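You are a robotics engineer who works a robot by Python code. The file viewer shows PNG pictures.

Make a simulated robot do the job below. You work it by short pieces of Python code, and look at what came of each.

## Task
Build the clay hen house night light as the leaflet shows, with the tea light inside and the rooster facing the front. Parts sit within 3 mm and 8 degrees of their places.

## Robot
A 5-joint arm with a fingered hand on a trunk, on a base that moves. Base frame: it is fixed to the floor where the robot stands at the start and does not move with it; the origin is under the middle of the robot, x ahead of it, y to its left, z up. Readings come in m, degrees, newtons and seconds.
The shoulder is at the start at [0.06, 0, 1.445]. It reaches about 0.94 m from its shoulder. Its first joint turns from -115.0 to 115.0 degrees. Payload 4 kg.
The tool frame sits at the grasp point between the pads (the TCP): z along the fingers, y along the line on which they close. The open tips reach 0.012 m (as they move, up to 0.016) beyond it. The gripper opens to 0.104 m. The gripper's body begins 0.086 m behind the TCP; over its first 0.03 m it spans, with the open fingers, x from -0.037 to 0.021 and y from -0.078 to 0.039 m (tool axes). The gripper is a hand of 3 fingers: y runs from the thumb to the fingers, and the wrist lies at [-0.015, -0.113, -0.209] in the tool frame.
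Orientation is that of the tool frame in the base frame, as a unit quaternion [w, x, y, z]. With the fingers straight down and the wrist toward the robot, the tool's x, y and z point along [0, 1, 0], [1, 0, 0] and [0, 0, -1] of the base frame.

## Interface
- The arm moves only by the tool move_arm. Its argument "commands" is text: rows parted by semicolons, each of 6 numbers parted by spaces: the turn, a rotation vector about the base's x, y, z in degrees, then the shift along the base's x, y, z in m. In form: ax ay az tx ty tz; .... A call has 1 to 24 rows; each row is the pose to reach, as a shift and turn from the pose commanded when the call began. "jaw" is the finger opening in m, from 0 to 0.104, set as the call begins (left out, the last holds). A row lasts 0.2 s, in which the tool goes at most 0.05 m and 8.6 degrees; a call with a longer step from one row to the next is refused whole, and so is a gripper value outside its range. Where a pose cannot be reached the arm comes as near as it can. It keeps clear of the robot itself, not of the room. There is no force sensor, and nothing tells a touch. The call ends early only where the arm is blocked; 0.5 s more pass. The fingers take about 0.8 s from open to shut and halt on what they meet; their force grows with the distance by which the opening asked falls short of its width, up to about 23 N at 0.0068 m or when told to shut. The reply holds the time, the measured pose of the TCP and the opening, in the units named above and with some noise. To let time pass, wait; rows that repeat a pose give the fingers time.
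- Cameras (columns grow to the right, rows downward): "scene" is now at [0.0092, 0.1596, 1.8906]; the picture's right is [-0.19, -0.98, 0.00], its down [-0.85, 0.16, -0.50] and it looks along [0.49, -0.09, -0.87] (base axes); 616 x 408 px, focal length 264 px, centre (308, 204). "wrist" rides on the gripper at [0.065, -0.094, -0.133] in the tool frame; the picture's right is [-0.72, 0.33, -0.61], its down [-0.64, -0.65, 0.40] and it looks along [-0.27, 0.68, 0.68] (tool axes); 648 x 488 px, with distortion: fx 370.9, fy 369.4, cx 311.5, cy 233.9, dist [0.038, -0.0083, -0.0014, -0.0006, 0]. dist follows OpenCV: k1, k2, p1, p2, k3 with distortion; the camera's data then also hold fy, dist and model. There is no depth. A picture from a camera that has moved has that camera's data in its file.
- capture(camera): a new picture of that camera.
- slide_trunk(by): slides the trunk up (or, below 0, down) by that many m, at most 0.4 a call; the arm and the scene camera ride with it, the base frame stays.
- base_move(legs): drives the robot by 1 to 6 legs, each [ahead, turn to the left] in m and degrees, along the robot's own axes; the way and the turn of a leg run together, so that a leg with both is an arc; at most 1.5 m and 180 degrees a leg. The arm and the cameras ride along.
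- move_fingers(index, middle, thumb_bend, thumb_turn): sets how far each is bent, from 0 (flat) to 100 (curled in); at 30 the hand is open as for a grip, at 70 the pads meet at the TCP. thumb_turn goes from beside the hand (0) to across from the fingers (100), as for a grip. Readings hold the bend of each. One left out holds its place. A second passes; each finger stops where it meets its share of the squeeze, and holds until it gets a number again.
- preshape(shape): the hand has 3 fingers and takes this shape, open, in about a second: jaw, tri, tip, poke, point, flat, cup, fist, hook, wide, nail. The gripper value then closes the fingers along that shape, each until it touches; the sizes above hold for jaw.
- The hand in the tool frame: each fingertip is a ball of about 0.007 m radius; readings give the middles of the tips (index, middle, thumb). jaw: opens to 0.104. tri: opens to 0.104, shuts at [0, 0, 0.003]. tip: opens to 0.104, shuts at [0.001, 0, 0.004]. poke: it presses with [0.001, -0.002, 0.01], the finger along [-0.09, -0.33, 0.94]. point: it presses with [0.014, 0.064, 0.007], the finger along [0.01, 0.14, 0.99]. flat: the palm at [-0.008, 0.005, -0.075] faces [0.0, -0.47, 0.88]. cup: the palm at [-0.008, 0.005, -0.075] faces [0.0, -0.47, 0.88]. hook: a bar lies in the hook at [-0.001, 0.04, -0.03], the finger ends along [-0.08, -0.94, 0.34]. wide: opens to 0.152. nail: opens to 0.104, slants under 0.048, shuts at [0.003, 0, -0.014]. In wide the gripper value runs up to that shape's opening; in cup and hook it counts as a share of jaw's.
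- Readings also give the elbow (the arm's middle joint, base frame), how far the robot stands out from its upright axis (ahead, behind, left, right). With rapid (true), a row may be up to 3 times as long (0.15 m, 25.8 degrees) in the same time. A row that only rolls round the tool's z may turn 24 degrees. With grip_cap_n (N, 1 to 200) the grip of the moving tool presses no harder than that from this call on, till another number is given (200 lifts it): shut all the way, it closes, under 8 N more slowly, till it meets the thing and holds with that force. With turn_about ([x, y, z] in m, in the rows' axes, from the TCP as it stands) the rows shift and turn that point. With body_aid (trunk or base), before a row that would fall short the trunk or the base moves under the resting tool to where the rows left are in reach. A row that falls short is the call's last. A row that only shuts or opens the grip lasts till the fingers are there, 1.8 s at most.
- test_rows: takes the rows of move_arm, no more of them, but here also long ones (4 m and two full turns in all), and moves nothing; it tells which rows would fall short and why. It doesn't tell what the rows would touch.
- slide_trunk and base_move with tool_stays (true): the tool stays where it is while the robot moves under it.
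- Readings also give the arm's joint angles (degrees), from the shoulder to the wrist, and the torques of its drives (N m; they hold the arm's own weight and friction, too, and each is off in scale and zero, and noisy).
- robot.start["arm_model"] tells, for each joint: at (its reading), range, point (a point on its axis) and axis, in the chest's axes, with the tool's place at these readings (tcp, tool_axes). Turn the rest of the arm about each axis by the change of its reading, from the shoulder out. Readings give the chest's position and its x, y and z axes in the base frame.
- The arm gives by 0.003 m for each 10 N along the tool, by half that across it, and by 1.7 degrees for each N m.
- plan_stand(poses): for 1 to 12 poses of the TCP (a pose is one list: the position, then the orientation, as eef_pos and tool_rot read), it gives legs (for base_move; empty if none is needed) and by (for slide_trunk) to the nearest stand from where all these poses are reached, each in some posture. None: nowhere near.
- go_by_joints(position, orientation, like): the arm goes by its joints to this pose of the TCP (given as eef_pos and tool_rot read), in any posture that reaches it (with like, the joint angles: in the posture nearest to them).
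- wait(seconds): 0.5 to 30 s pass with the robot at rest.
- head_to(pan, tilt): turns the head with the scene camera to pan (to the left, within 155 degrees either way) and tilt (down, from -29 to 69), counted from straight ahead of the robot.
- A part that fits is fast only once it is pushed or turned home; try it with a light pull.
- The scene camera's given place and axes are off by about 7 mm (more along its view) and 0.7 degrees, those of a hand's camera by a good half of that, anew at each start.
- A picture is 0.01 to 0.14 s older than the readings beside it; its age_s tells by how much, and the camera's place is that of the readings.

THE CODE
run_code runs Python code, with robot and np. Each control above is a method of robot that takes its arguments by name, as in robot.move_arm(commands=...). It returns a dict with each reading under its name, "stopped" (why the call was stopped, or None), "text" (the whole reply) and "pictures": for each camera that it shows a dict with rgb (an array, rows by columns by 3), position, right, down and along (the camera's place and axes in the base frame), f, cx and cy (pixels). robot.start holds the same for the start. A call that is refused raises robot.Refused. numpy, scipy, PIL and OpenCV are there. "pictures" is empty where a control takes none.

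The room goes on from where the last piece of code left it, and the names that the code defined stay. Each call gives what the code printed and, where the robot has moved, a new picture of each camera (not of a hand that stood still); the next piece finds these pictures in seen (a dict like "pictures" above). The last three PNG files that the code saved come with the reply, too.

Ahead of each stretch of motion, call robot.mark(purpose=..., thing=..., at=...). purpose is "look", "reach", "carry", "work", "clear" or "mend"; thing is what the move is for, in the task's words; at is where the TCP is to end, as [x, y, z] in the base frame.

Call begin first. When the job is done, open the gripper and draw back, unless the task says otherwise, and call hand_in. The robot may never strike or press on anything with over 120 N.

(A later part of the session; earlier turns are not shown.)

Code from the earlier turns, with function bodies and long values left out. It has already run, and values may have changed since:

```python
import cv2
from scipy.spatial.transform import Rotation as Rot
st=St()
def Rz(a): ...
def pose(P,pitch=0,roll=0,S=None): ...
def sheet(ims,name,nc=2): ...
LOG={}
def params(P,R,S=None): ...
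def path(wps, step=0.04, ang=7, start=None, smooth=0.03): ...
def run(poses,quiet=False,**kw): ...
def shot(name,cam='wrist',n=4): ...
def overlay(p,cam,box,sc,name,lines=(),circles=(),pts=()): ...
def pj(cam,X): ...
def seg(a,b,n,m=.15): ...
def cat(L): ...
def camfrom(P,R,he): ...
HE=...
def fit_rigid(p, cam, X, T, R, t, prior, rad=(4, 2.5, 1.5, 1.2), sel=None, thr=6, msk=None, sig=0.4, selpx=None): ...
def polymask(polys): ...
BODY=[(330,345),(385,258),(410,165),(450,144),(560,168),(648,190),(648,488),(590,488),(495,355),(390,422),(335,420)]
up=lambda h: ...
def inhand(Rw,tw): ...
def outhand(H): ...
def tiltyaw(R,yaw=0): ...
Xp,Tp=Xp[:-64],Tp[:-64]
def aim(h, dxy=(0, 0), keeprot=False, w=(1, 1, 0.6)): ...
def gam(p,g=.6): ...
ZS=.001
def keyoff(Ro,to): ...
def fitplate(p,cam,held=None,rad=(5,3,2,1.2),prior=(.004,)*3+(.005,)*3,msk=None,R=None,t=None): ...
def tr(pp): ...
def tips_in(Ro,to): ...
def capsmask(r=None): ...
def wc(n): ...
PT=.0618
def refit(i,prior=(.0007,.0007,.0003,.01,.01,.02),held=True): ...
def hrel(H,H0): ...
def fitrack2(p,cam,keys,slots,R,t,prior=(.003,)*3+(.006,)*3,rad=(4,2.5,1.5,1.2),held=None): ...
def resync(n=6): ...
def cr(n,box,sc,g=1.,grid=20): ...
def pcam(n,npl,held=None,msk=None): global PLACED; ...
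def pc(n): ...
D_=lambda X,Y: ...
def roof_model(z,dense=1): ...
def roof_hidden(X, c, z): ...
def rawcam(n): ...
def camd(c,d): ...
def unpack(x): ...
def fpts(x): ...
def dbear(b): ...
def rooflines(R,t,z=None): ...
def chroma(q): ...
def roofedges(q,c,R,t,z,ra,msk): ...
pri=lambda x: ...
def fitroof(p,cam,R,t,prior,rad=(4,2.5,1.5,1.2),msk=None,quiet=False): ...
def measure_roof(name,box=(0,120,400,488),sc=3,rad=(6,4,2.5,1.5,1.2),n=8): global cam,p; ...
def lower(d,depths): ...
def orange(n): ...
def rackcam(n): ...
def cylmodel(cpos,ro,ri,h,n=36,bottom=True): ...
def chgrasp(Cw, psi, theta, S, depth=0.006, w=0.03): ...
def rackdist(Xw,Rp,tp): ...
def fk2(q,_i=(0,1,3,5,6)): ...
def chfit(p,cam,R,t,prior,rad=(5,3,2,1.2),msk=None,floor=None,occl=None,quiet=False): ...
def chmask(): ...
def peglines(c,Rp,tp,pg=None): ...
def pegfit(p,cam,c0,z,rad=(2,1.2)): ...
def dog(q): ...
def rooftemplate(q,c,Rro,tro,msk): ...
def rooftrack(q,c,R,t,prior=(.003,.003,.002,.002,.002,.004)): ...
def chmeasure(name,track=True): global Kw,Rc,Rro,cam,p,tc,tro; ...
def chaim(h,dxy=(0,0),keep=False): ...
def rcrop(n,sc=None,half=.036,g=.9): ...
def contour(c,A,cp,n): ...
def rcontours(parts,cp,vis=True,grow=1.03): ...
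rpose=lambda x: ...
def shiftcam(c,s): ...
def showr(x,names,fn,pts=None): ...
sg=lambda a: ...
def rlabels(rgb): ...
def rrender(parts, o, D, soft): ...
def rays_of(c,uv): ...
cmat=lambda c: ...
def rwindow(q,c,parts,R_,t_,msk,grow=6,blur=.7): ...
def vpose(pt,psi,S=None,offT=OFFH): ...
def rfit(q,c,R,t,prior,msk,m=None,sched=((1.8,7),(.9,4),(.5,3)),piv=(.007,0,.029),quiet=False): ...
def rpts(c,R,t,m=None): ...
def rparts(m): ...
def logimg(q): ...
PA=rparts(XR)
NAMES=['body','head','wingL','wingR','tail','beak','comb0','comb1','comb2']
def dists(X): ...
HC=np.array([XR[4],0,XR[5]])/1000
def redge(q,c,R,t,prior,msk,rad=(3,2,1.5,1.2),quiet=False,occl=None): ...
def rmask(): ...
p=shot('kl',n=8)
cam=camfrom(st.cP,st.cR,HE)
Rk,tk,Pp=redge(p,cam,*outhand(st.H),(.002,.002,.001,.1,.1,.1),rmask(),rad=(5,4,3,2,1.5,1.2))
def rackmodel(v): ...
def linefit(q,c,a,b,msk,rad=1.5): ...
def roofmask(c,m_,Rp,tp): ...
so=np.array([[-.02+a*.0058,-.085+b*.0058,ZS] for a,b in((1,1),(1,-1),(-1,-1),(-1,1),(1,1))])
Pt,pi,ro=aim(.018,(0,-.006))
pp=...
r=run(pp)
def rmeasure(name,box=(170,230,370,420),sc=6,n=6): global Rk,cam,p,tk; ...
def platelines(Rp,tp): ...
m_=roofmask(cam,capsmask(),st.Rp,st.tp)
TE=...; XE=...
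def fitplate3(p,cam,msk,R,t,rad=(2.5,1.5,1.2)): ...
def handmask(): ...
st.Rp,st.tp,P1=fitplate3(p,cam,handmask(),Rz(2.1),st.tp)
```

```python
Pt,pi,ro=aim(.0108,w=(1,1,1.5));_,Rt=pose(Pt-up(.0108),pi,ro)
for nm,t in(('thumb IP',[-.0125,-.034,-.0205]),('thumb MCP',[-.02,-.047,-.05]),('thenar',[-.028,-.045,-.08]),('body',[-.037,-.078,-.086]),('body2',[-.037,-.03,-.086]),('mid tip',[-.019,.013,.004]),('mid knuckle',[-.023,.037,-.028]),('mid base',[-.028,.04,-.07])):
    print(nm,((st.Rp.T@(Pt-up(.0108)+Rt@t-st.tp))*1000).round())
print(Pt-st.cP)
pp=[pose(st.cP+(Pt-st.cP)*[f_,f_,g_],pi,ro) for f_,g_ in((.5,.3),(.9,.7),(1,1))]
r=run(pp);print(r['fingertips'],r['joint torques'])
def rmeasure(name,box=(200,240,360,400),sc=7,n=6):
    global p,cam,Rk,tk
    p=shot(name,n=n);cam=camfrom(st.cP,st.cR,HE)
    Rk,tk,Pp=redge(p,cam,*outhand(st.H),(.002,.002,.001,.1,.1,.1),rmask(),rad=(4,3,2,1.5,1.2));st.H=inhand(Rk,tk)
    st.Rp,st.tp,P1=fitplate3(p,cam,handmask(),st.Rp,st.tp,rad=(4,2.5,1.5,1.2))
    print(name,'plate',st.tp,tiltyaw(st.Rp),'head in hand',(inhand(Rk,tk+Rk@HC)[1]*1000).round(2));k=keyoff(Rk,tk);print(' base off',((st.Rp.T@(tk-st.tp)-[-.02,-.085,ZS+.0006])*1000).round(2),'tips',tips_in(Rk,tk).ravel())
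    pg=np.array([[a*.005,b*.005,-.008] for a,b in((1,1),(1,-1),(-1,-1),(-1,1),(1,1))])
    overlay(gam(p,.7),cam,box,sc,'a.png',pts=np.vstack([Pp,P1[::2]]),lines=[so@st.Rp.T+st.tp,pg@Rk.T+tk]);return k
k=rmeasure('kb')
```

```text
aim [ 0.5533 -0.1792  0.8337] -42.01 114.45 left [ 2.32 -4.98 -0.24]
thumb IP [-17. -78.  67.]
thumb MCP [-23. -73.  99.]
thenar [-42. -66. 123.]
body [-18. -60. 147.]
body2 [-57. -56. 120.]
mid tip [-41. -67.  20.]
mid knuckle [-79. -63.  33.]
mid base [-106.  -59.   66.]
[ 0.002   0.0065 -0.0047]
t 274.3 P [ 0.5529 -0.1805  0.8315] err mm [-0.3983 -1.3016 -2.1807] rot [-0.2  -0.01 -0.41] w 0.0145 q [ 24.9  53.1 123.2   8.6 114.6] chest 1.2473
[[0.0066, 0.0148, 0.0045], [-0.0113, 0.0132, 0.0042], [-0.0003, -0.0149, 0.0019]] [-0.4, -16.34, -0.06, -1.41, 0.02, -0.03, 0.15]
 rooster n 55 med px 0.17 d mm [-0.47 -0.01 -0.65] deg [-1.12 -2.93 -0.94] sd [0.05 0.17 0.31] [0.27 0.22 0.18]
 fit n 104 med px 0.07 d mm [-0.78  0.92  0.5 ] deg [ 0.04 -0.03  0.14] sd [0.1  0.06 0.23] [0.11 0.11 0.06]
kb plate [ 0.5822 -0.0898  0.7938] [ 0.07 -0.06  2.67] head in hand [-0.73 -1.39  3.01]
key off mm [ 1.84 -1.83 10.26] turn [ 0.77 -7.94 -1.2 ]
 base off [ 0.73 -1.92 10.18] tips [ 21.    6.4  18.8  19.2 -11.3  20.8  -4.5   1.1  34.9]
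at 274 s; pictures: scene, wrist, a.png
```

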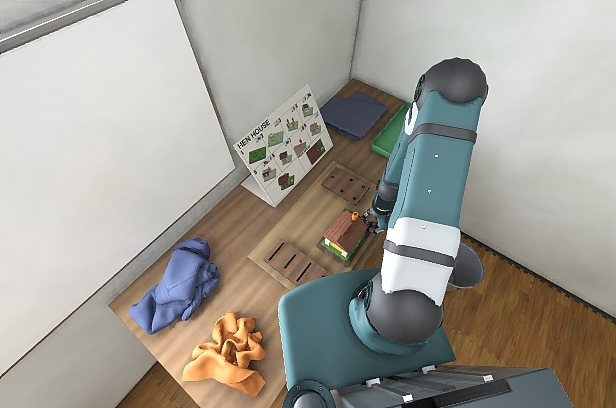

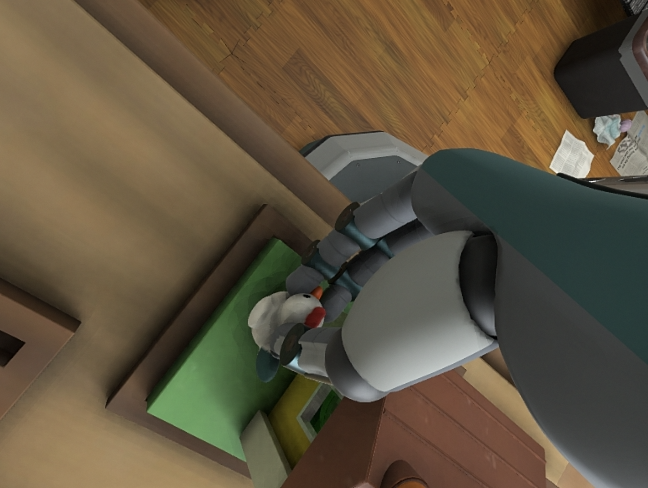

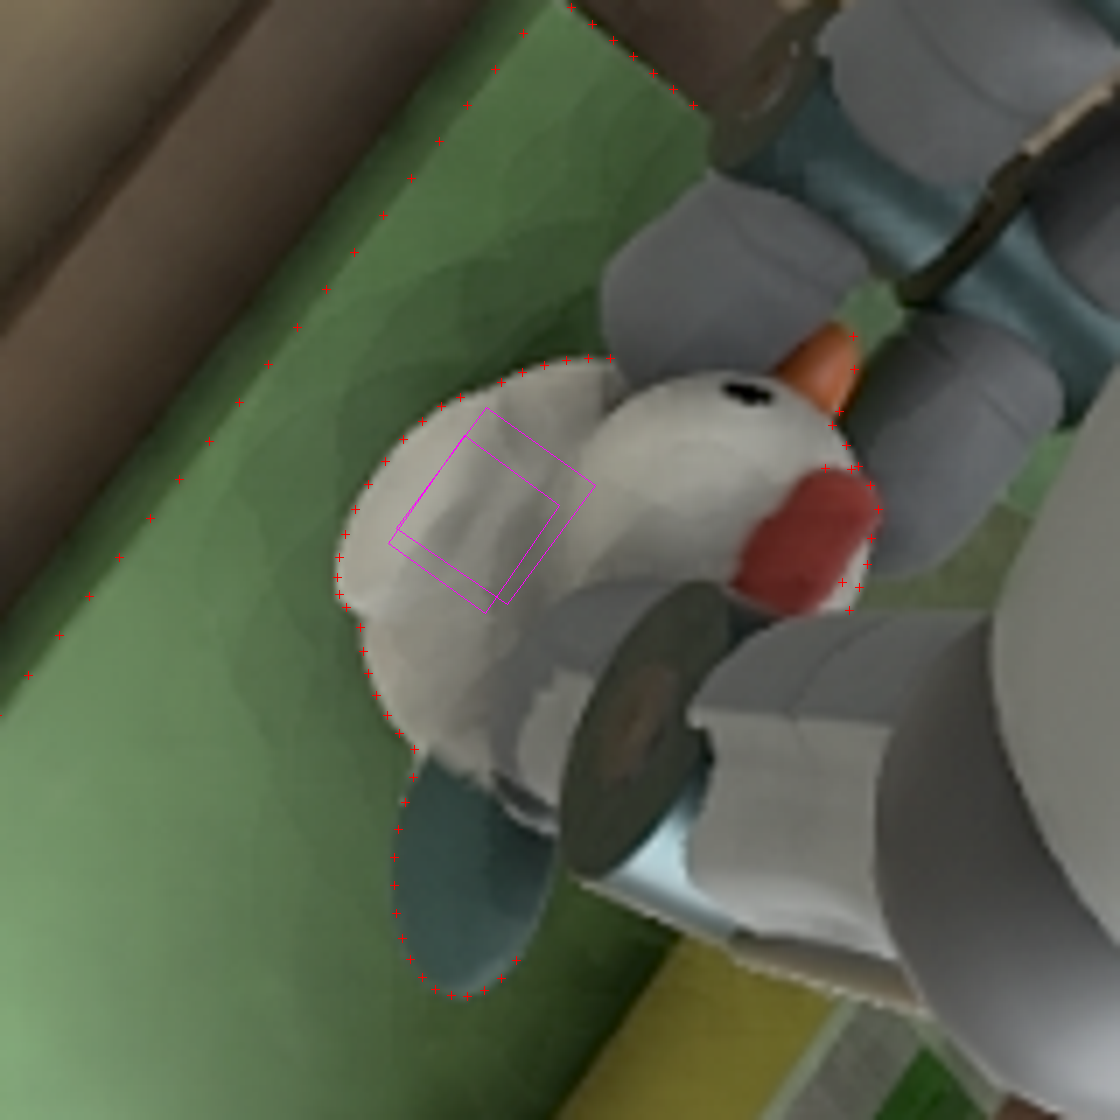

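```python
r=lower([-1.35,1.85],[.4,.9])
k=rmeasure('kd')
```

```text
t 274.9 P [ 0.5512 -0.1795  0.8306] err mm [-0.6635 -2.0866 -2.1815] rot [-0.07 -0.08 -0.46] w 0.0145 q [ 25.   53.2 123.4   8.2 114.5] chest 1.2473
[0.33, -16.23, -0.23, -0.75, 0.07, -0.04, 0.08] [[0.0066, 0.0148, 0.0045], [-0.0113, 0.0132, 0.0042], [-0.0003, -0.0149, 0.0019]]
 rooster n 54 med px 0.16 d mm [ 0.01 -0.13  0.27] deg [ 0.22  0.09 -0.07] sd [0.05 0.17 0.31] [0.27 0.22 0.18]
 fit n 105 med px 0.07 d mm [ 0.16 -0.18  0.36] deg [ 0.06 -0.03 -0.07] sd [0.1  0.06 0.23] [0.11 0.11 0.06]
kd plate [ 0.5824 -0.09    0.7942] [ 0.13 -0.09  2.6 ] head in hand [-0.63 -1.57  2.78]
key off mm [0.4  0.16 9.36] turn [ 0.92 -7.83 -1.3 ]
 base off [-0.69  0.04  9.28] tips [ 21.    6.4  18.5  19.3 -11.4  20.5  -4.4   1.   34.7]
at 275 s; pictures: scene, wrist, a.png
```

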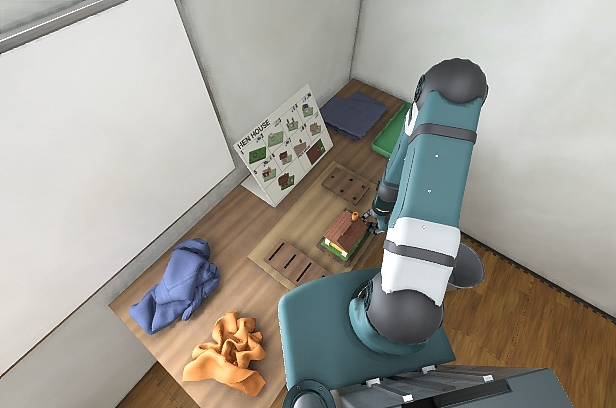

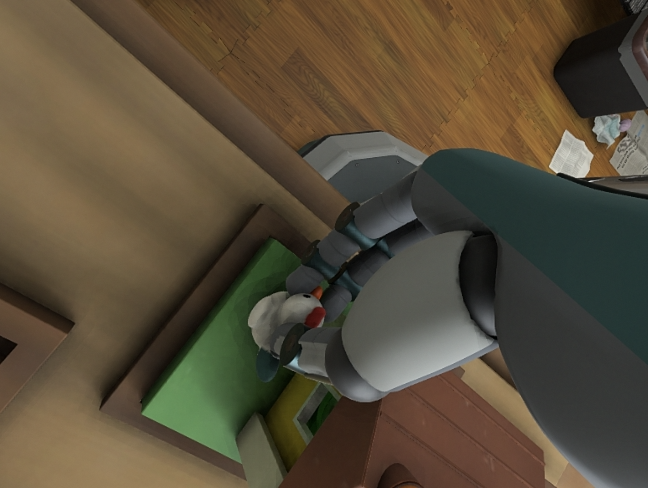

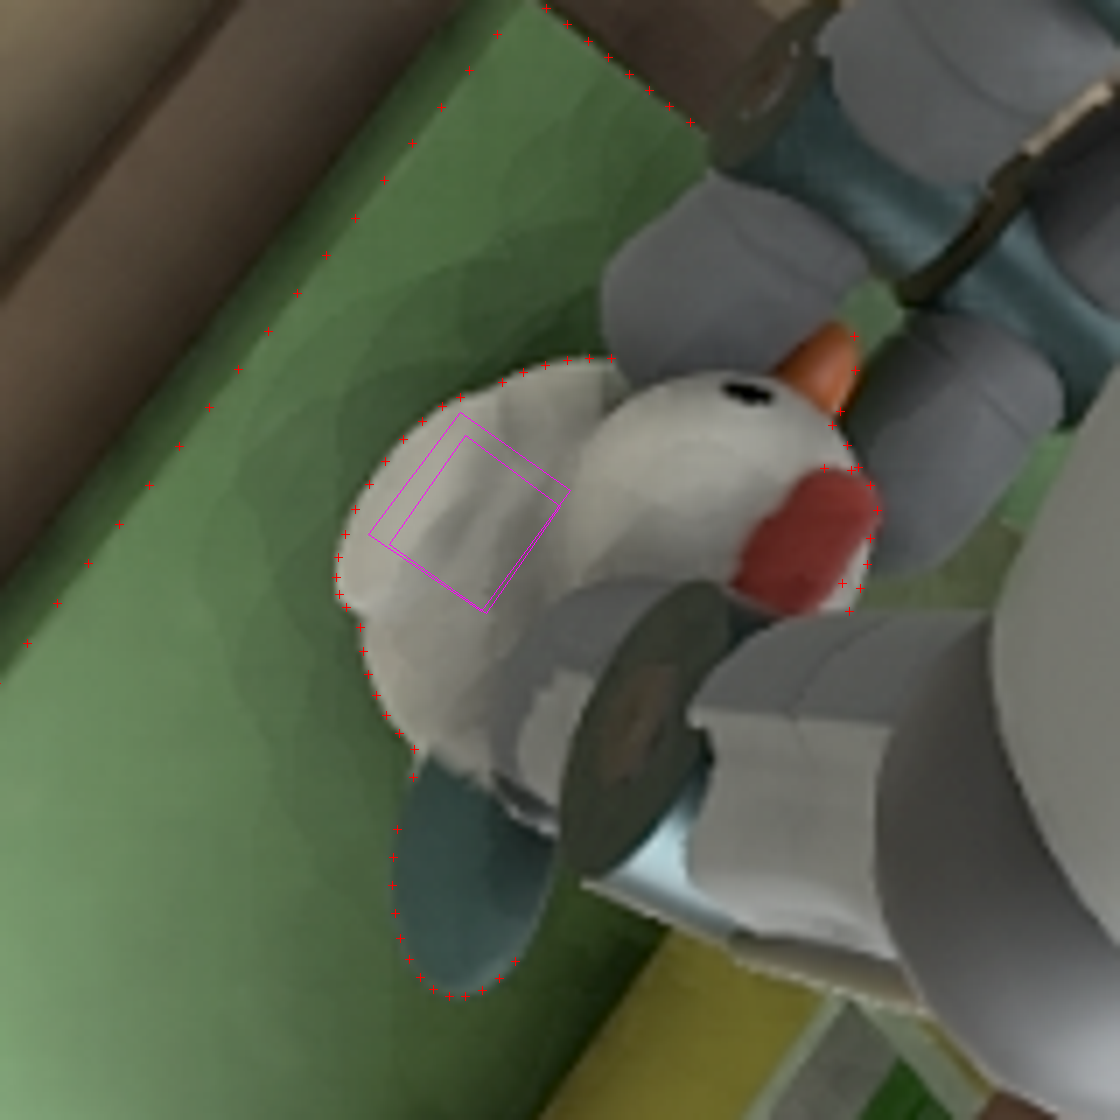

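```python
r=lower([-.1,-.1],[1.5,3,4.5])
k=rmeasure('ke')
```

```text
t 275.9 P [ 0.5514 -0.1794  0.8276] err mm [-0.3682 -1.8822 -0.6812] rot [-0.04 -0.01 -0.25] w 0.0145 q [ 25.   54.1 123.    7.8 114.5] chest 1.2473
[-0.2, -16.53, -0.24, -0.83, 0.05, -0.02, 0.1] [[0.0066, 0.0148, 0.0045], [-0.0113, 0.0132, 0.0042], [-0.0003, -0.0149, 0.0019]]
 rooster n 55 med px 0.17 d mm [-0.05  0.    0.09] deg [-0.04  0.21  0.32] sd [0.05 0.18 0.32] [0.27 0.22 0.18]
 fit n 104 med px 0.06 d mm [-0.17 -0.27  0.36] deg [ 0.01 -0.    0.01] sd [0.1  0.06 0.22] [0.11 0.11 0.06]
ke plate [ 0.5822 -0.0903  0.7945] [ 0.14 -0.1   2.62] head in hand [-0.63 -1.57  2.68]
key off mm [0.27 0.36 4.56] turn [ 0.9  -7.61 -1.01]
 base off [-0.79  0.25  4.48] tips [ 21.    6.3  18.4  19.2 -11.5  20.4  -4.4   1.   34.6]
at 276 s; pictures: scene, wrist, a.png
```

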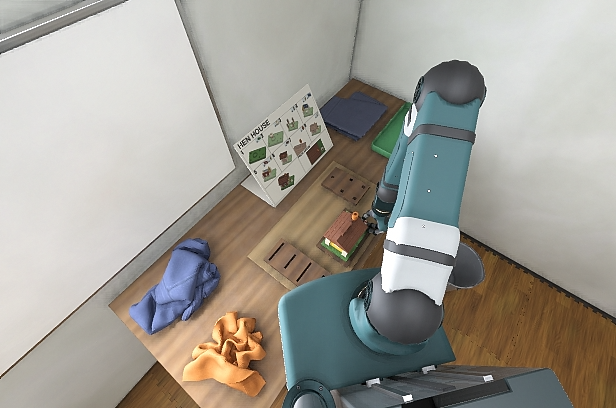

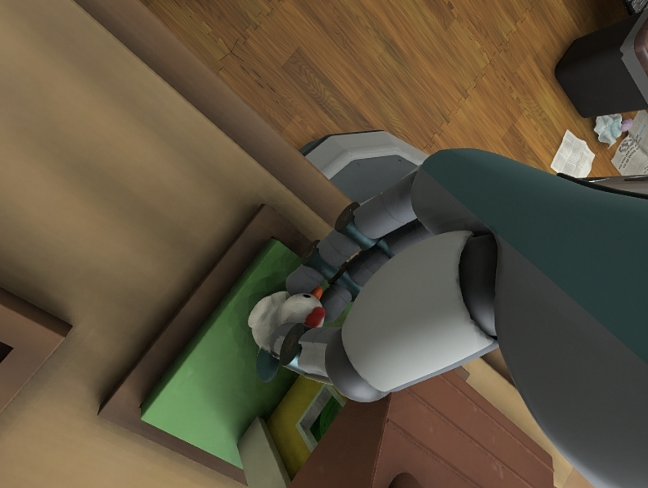

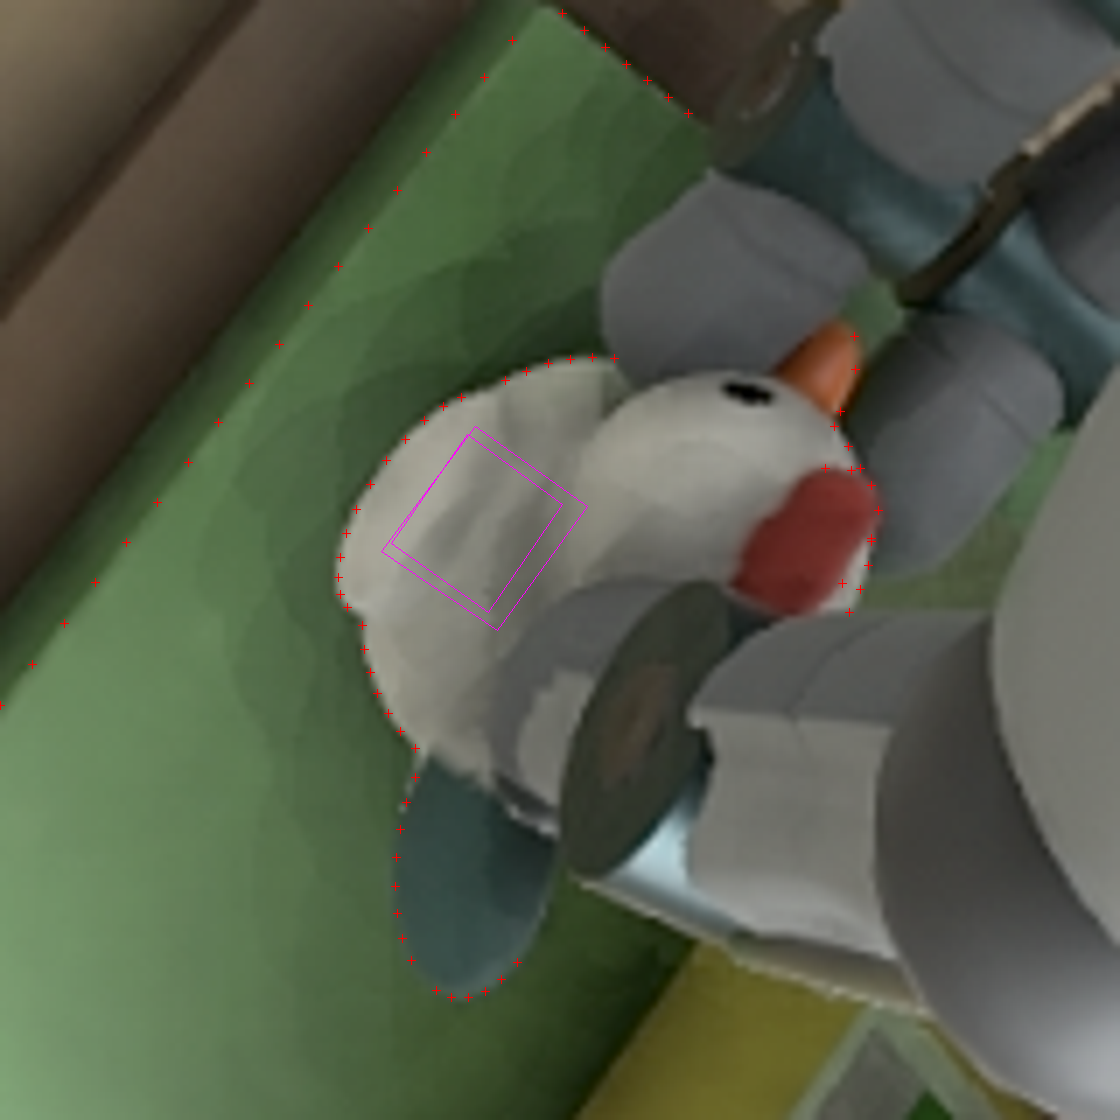

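```python
pi,ro=params(st.cP,st.cR)[:2];P0_=st.cP.copy()
r=run([pose(P0_+st.Rp@np.array(d)/1000,pi,ro) for d in([.3,-.1,-1.8],[1.,-.2,-3.4],[2.2,-.3,-4.6],[3.2,-.3,-5.6])]);print(r['joint torques'],r['fingertips'])
k=rmeasure('ks')
```

```text
t 277.2 P [ 0.5538 -0.1781  0.8224] err mm [-1.1878 -0.4423 -0.2861] rot [ 0.04 -0.11 -0.17] w 0.0131 q [ 24.7  55.  122.3   7.8 114.3] chest 1.2473
[-1.64, -16.97, -0.07, -1.71, 0.04, -0.33, 0.1] [[0.007, 0.0118, 0.0042], [-0.011, 0.013, 0.0042], [-0.0001, -0.0161, 0.0029]]
 rooster n 53 med px 0.15 d mm [ 0.8   0.57 -0.15] deg [-2.6   3.98  0.28] sd [0.05 0.18 0.34] [0.28 0.24 0.19]
 fit n 102 med px 0.07 d mm [ 1.36 -0.22 -0.82] deg [ 0.02 -0.   -0.04] sd [0.1  0.06 0.22] [0.11 0.11 0.06]
ks plate [ 0.5836 -0.0905  0.7937] [ 0.15 -0.1   2.58] head in hand [-1.18 -2.13  3.3 ]
key off mm [ 0.5  -0.44 -1.09] turn [-1.49 -3.51 -0.12]
 base off [ 0.01 -0.23 -1.11] tips [ 18.7   7.   19.1  19.2 -11.   20.3  -4.6   2.2  35.3]
at 277 s; pictures: scene, wrist, a.png
```

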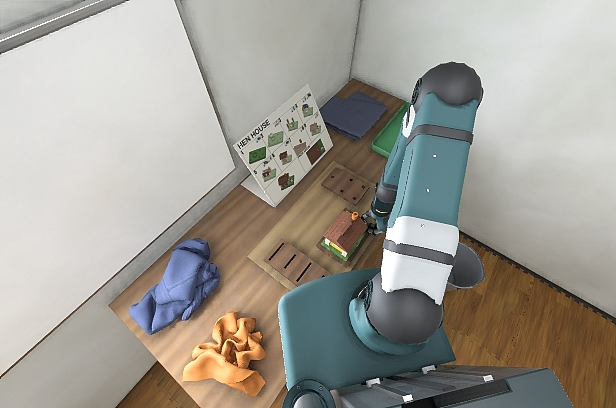

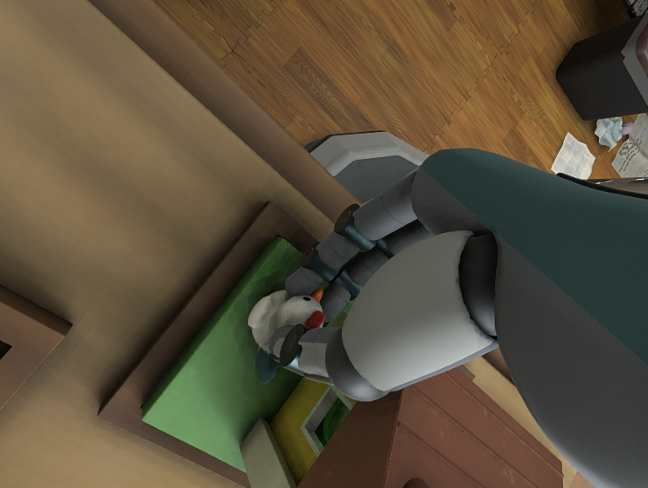

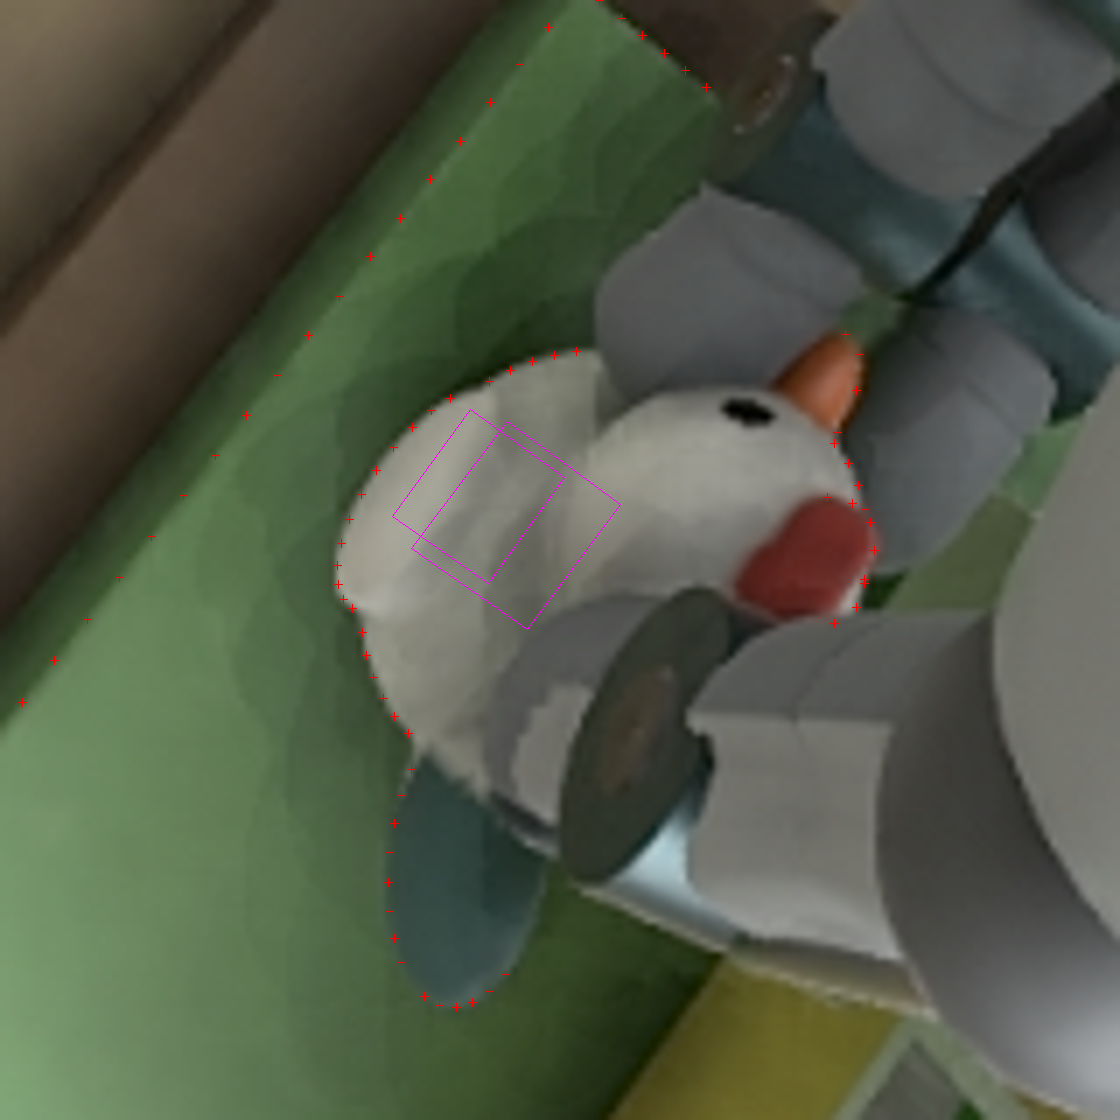

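```python
r=lower([.2,0],[1,2])
k=rmeasure('ks2')
```

```text
t 277.8 P [ 0.5549 -0.1786  0.822 ] err mm [-0.2876 -0.9513  1.3135] rot [ 0.05 -0.11 -0.2 ] w 0.0147 q [ 24.5  55.1 122.1   7.8 114.4] chest 1.2464
[-3.22, -16.27, -0.05, -1.42, 0.06, -0.47, 0.03] [[0.0055, 0.0114, 0.0038], [-0.0105, 0.0122, 0.0049], [0.0002, -0.0161, 0.0023]]
 rooster n 50 med px 0.17 d mm [0.09 0.27 0.56] deg [-0.73  0.23 -0.5 ] sd [0.05 0.2  0.37] [0.31 0.25 0.2 ]
 fit n 104 med px 0.06 d mm [-0.01 -0.24 -1.36] deg [ 0.05 -0.03  0.11] sd [0.1  0.06 0.22] [0.11 0.11 0.06]
ks2 plate [ 0.5836 -0.0908  0.7923] [ 0.21 -0.13  2.69] head in hand [-1.49 -2.52  2.92]
key off mm [ 0.48 -0.42 -1.11] turn [-2.28 -3.21 -0.67]
 base off [ 0.03 -0.1  -1.13] tips [ 18.6   5.8  19.1  18.3 -10.3  19.6  -4.1   2.8  35.2]
at 278 s; pictures: scene, wrist, a.png
```

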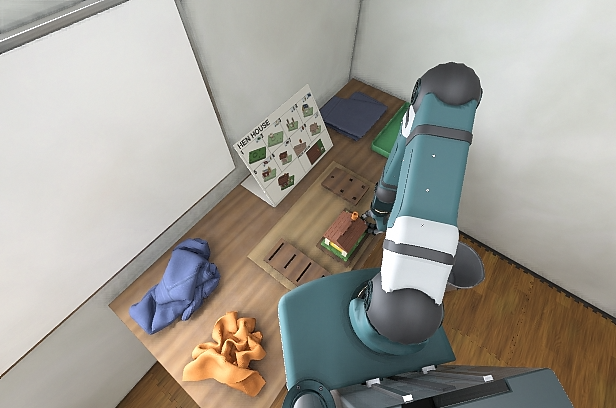

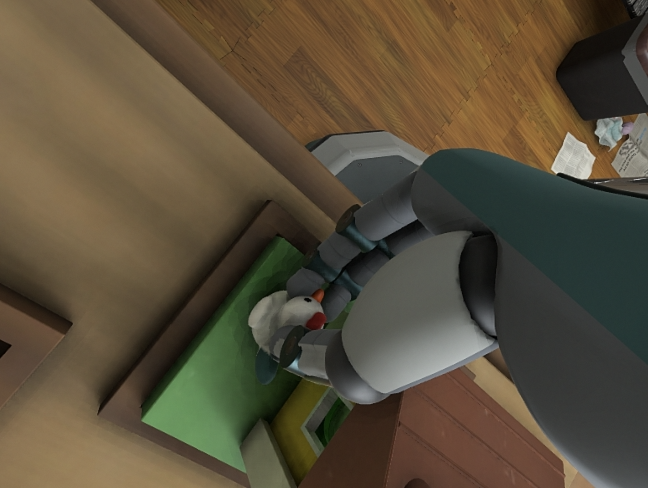

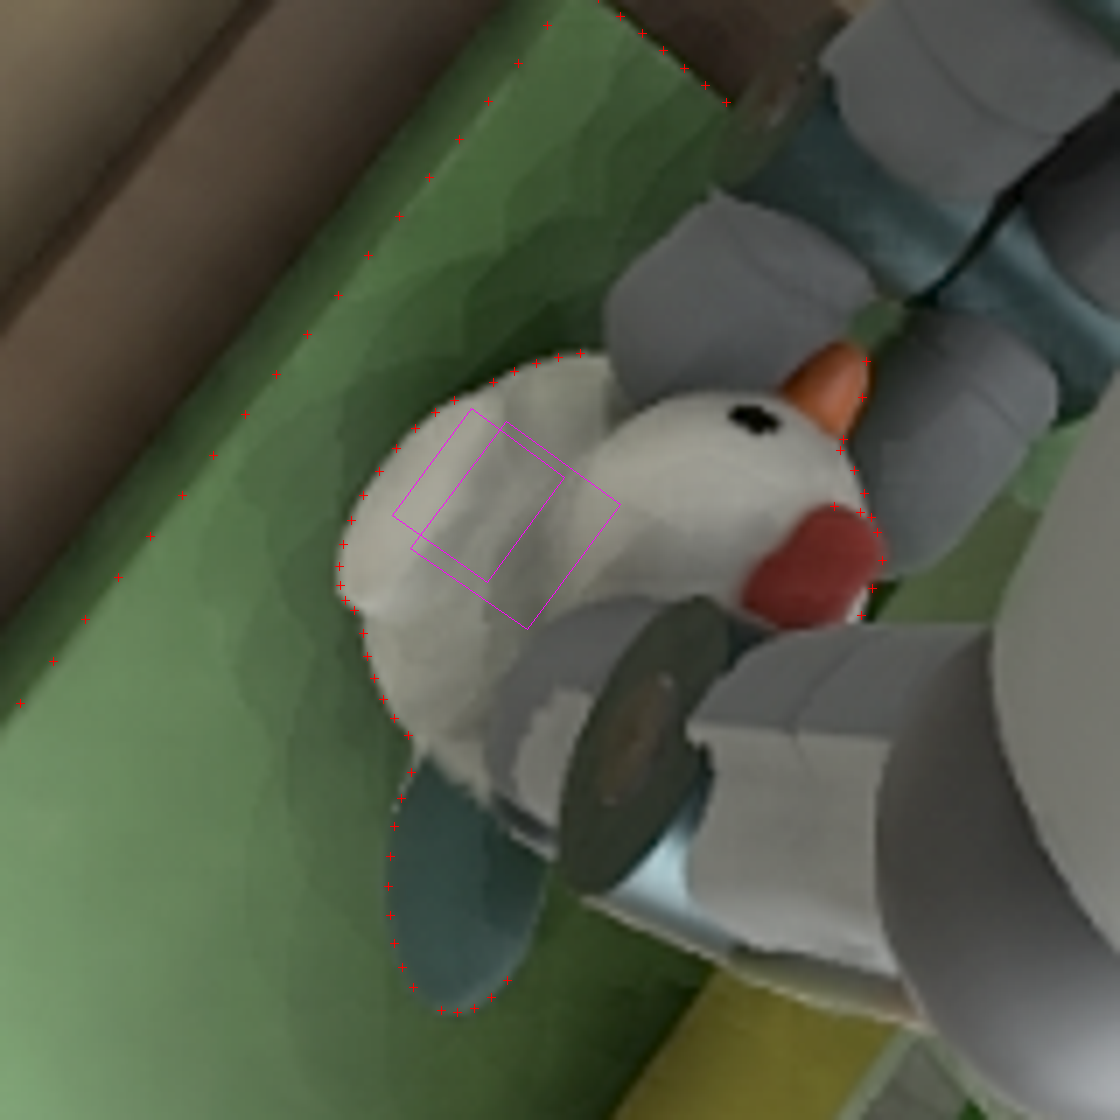

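```python
pi,ro=params(st.cP,st.cR)[:2];P0_=st.cP.copy()
rel=[[-1,0,1.2],[-1.3,0,1.6],[-1.5,0,2],[-3.5,-.3,6],[-6,-1,14],[-7,-2.5,28],[-8,-7,55]]
tips=np.array([[.0062,.025,.004],[-.0114,.025,.004],[0,-.0258,.003]])
for d in rel[2:]:
    P,R=pose(P0_+st.Rp@np.array(d)/1000,pi,ro);print(d,[(NAMES[np.argmin(dd)],dd.min().round(1)) for dd in [dists(Rk.T@(P+R@t-tk)) for t in tips]],'tip z',((tips@R.T+P-st.tp)[:,2]*1000).round(1))
ims=[]
for d in([-10,-20,150],[-30,-10,150],[10,-20,160],[-50,0,150]):
    P,R=pose(P0_+st.Rp@np.array(d)/1000,pi,ro);c=camfrom(P,R,HE)
    ims.append(overlay(LOG['k0'],c,(130,200,400,440),3,None,pts=rpts(c,Rk,tk),lines=platelines(st.Rp,st.tp)+rooflines(st.Rp,st.tp+up(ZS+PT))))
sheet(ims,'a.png')
```

```text
[-1.5, 0, 2] [('beak', np.float64(15.1)), ('beak', np.float64(16.7)), ('tail', np.float64(10.6))] tip z [12.3 13.7 42.6]
[-3.5, -0.3, 6] [('beak', np.float64(13.7)), ('beak', np.float64(15.5)), ('comb0', np.float64(11.5))] tip z [16.3 17.7 46.6]
[-6, -1, 14] [('beak', np.float64(13.4)), ('beak', np.float64(15.1)), ('comb0', np.float64(14.6))] tip z [24.3 25.7 54.6]
[-7, -2.5, 28] [('beak', np.float64(19.2)), ('beak', np.float64(20.1)), ('comb0', np.float64(26.4))] tip z [38.3 39.7 68.6]
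[-8, -7, 55] [('comb2', np.float64(35.1)), ('comb2', np.float64(33.2)), ('comb0', np.float64(52.8))] tip z [65.3 66.7 95.6]
at 278 s; pictures: a.png
```

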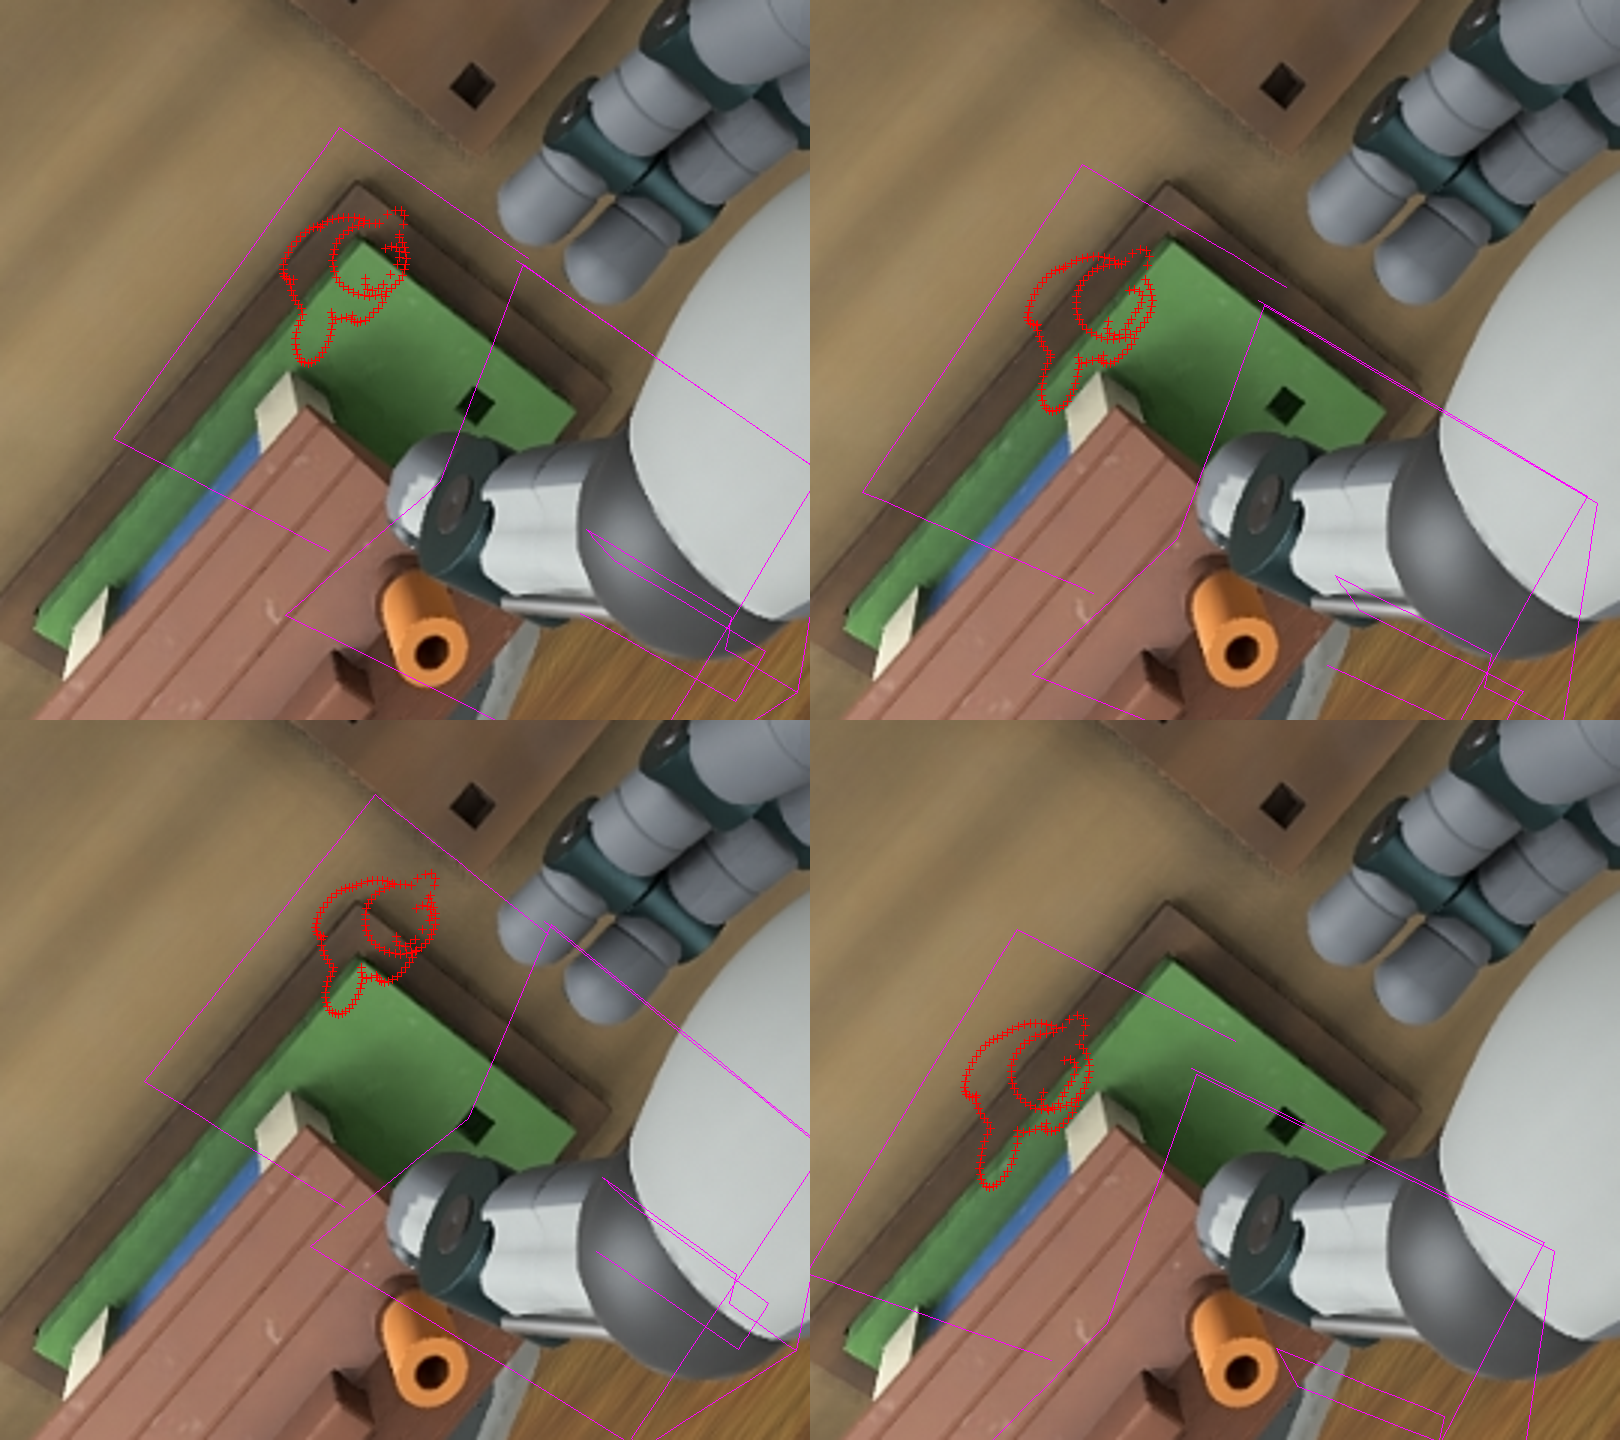

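```python
rel2=rel+[[-18,-16,92],[-30,-27,128],[-40,-35,160]]
pp=[pose(P0_+st.Rp@np.array(d)/1000,pi,ro) for d in rel2];print(tr(pp))
robot.mark(purpose='clear',thing='rooster',at=pp[-1][0].round(4).tolist())
r=run(pp,jaw=.036);print(r['fingertips'],r['width'])
p=shot('end',n=8);cam=camfrom(st.cP,st.cR,HE)
R0_=st.Rp@Rz(180);t0_=st.tp+st.Rp@np.array([-.02,-.085,ZS])
Rk,tk,Pp=redge(p,cam,R0_,t0_,(.003,.003,.002,.08,.08,.08),capsmask(),rad=(4,3,2,1.5,1.2))
st.Rp,st.tp,P1=fitplate3(p,cam,roofmask(cam,handmask(),st.Rp,st.tp),st.Rp,st.tp,rad=(3,2,1.5,1.2));keyoff(Rk,tk);print('base off',((st.Rp.T@(tk-st.tp)-[-.02,-.085,ZS+.0006])*1000).round(2))
overlay(gam(p,.75),cam,(130,220,400,488),4,'a.png',pts=np.vstack([Pp,P1[::3]]))
s=shot('end_s',cam='scene',n=4);cr('end_s',(280,170,420,300),8,.8).save('b.png')
```

```text
every row is in reach
t 280.2 P [ 0.5183 -0.215   0.9808] err mm [1.7799 0.0727 0.3347] rot [-0.02 -0.07  0.19] w 0.0353 q [ 32.   28.5 127.9  28.5 114.4] chest 1.2464
[[0.0057, 0.0247, 0.0037], [-0.0116, 0.0262, 0.004], [0.0005, -0.0255, 0.0031]] 0.0353
 rooster n 95 med px 0.09 d mm [-2.23  0.02 -1.4 ] deg [ 0.14 -0.03 -1.38] sd [0.16 0.3  0.79] [0.26 0.28 0.24]
 fit n 126 med px 0.06 d mm [-2.67 -1.18  3.06] deg [-0.01 -0.02 -0.52] sd [0.16 0.11 0.38] [0.11 0.11 0.09]
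key off mm [ 1.27  0.9  -5.06] turn [ 0.14 -0.02 -0.86]
base off [ 1.27  0.88 -5.06]
at 280 s; pictures: scene, wrist, a.png, b.png
```

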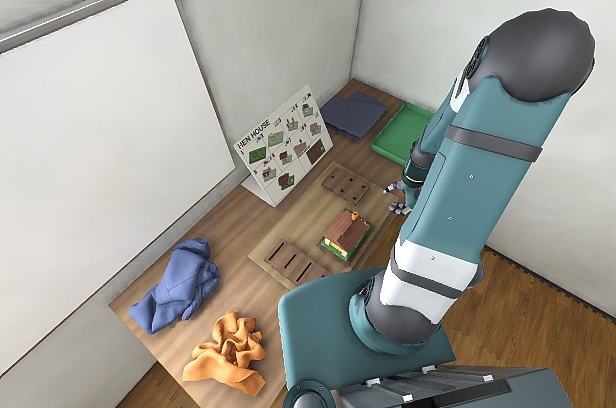

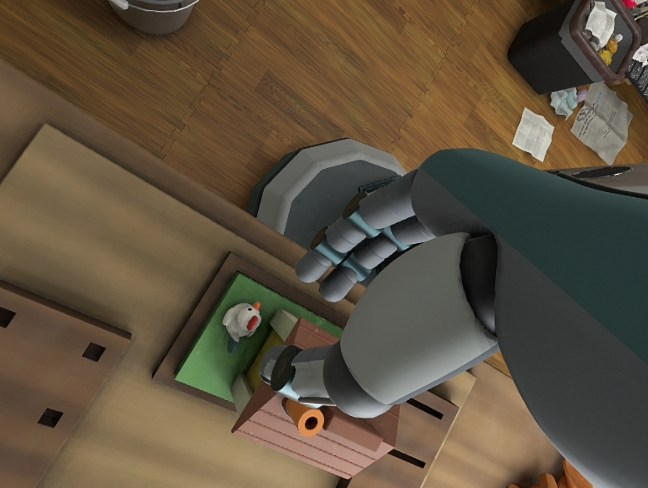

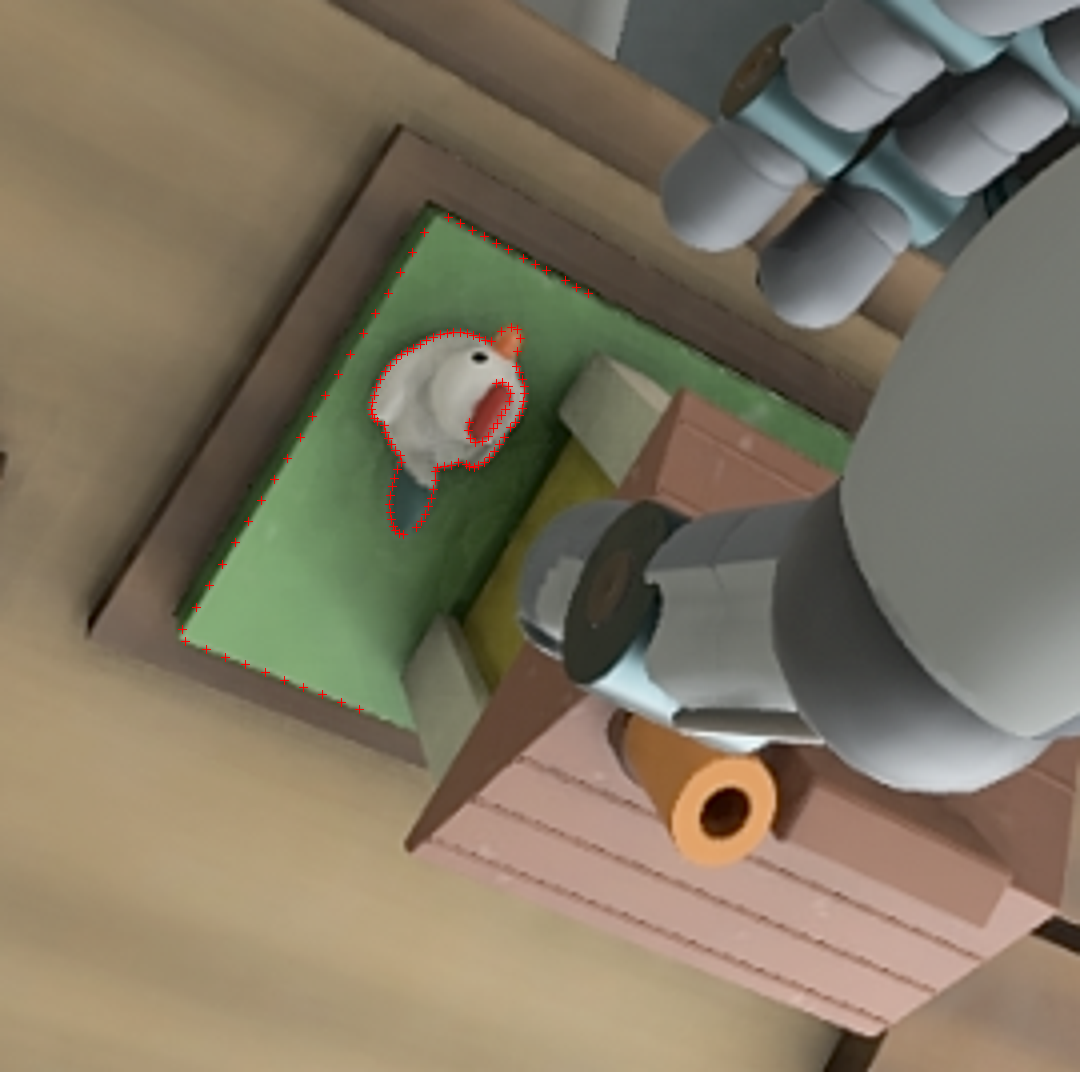

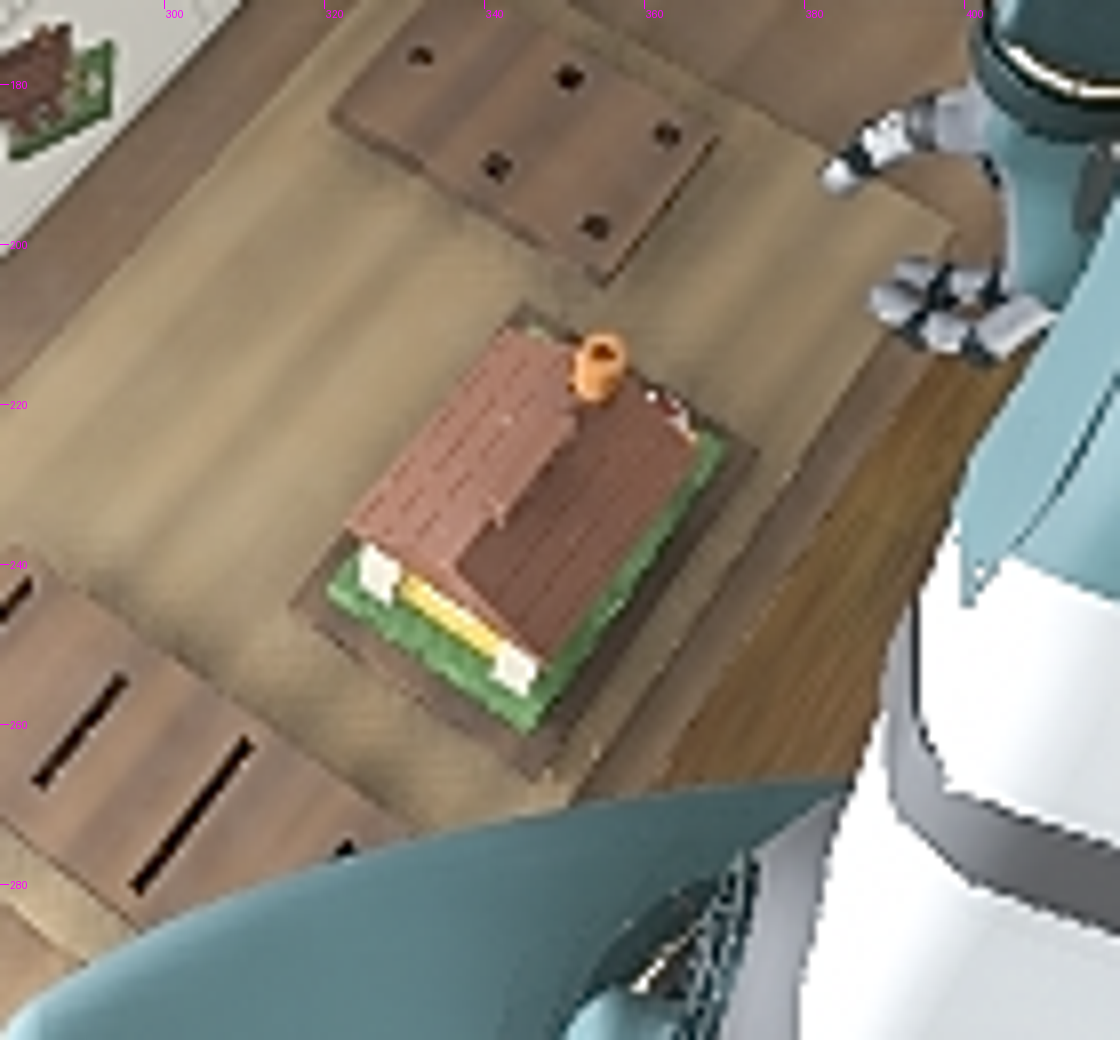

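```python
mk_=polymask([BODY])&capsmask()
R1,t1,P1=fitplate(p,cam,None,msk=roofmask(cam,handmask(),st.Rp,st.tp),R=Rz(2.25),t=st.tp-up(.003));print(t1)
Rk2,tk2,_=redge(p,cam,Rk,np.r_[tk[:2],t1[2]+ZS],(.003,.003,.0002,.05,.05,.05),capsmask(),rad=(2,1.5,1.2))
print('rooster off socket mm',((R1.T@(tk2-t1)-[-.02,-.085,ZS])*1000).round(1),'turn',np.degrees(Rot.from_matrix(R1.T@Rk2@Rz(180).T).as_rotvec()).round(1))
Kc=t1+R1@np.array([-.0003,-.0445,.099]);Rc,tc,Pp=chfit(p,cam,np.eye(3),Kc,(.003,.003,.001,.05,.05,1e-4),rad=(4,2.5,1.5,1.2))
print('chimney in plate',(R1.T@(tc-t1)*1000).round(1),'lean',np.degrees(Rc[:2,2]).round(1))
ims=[overlay(gam(p,.75),cam,(200,290,420,488),4,None,lines=rooflines(R1,t1+R1@up(ZS+PT-.001)),pts=Pp[::3])]
q=LOG['k0'];c=camfrom(q['cP'],q['cR'],HE);R2,t2=Rz(2.26),np.array([.5832,-.0895,.7922])
ims.append(overlay(gam(q,.75),c,(110,290,330,488),4,None,lines=rooflines(R2,t2+R2@up(ZS+PT-.001))))
sheet(ims,'a.png')
cr('kh',(0,0,270,190),5,.8).save('b.png')
```

```text
fit n 107 med px 0.17 d mm [ 0.15  0.52 -0.8 ] deg [-0.04  0.05  0.03] sd [0.15 0.18 0.46] [0.16 0.14 0.09]
  plate moved [ 1.76  0.96 -0.63] [ 0.23  0.36 -0.16]
[ 0.5826 -0.091   0.7918]
 rooster n 96 med px 0.07 d mm [-0.2  -0.4  -0.07] deg [0.13 0.07 0.05] sd [0.08 0.09 0.19] [0.24 0.28 0.23]
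rooster off socket mm [-0.7 -0.3  0.2] turn [ 0.2 -0.5 -0.7]
 chimney n 28 med px 0.14 d mm [-1.57  1.63 -0.26] deg [-0.15 -0.32  0.  ] sd [0.38 0.7  0.95] [1.1  0.92 0.01]
chimney in plate [ -1.7 -42.9  98.7] lean [-0.3  0.2]
at 280 s; pictures: a.png, b.png
```

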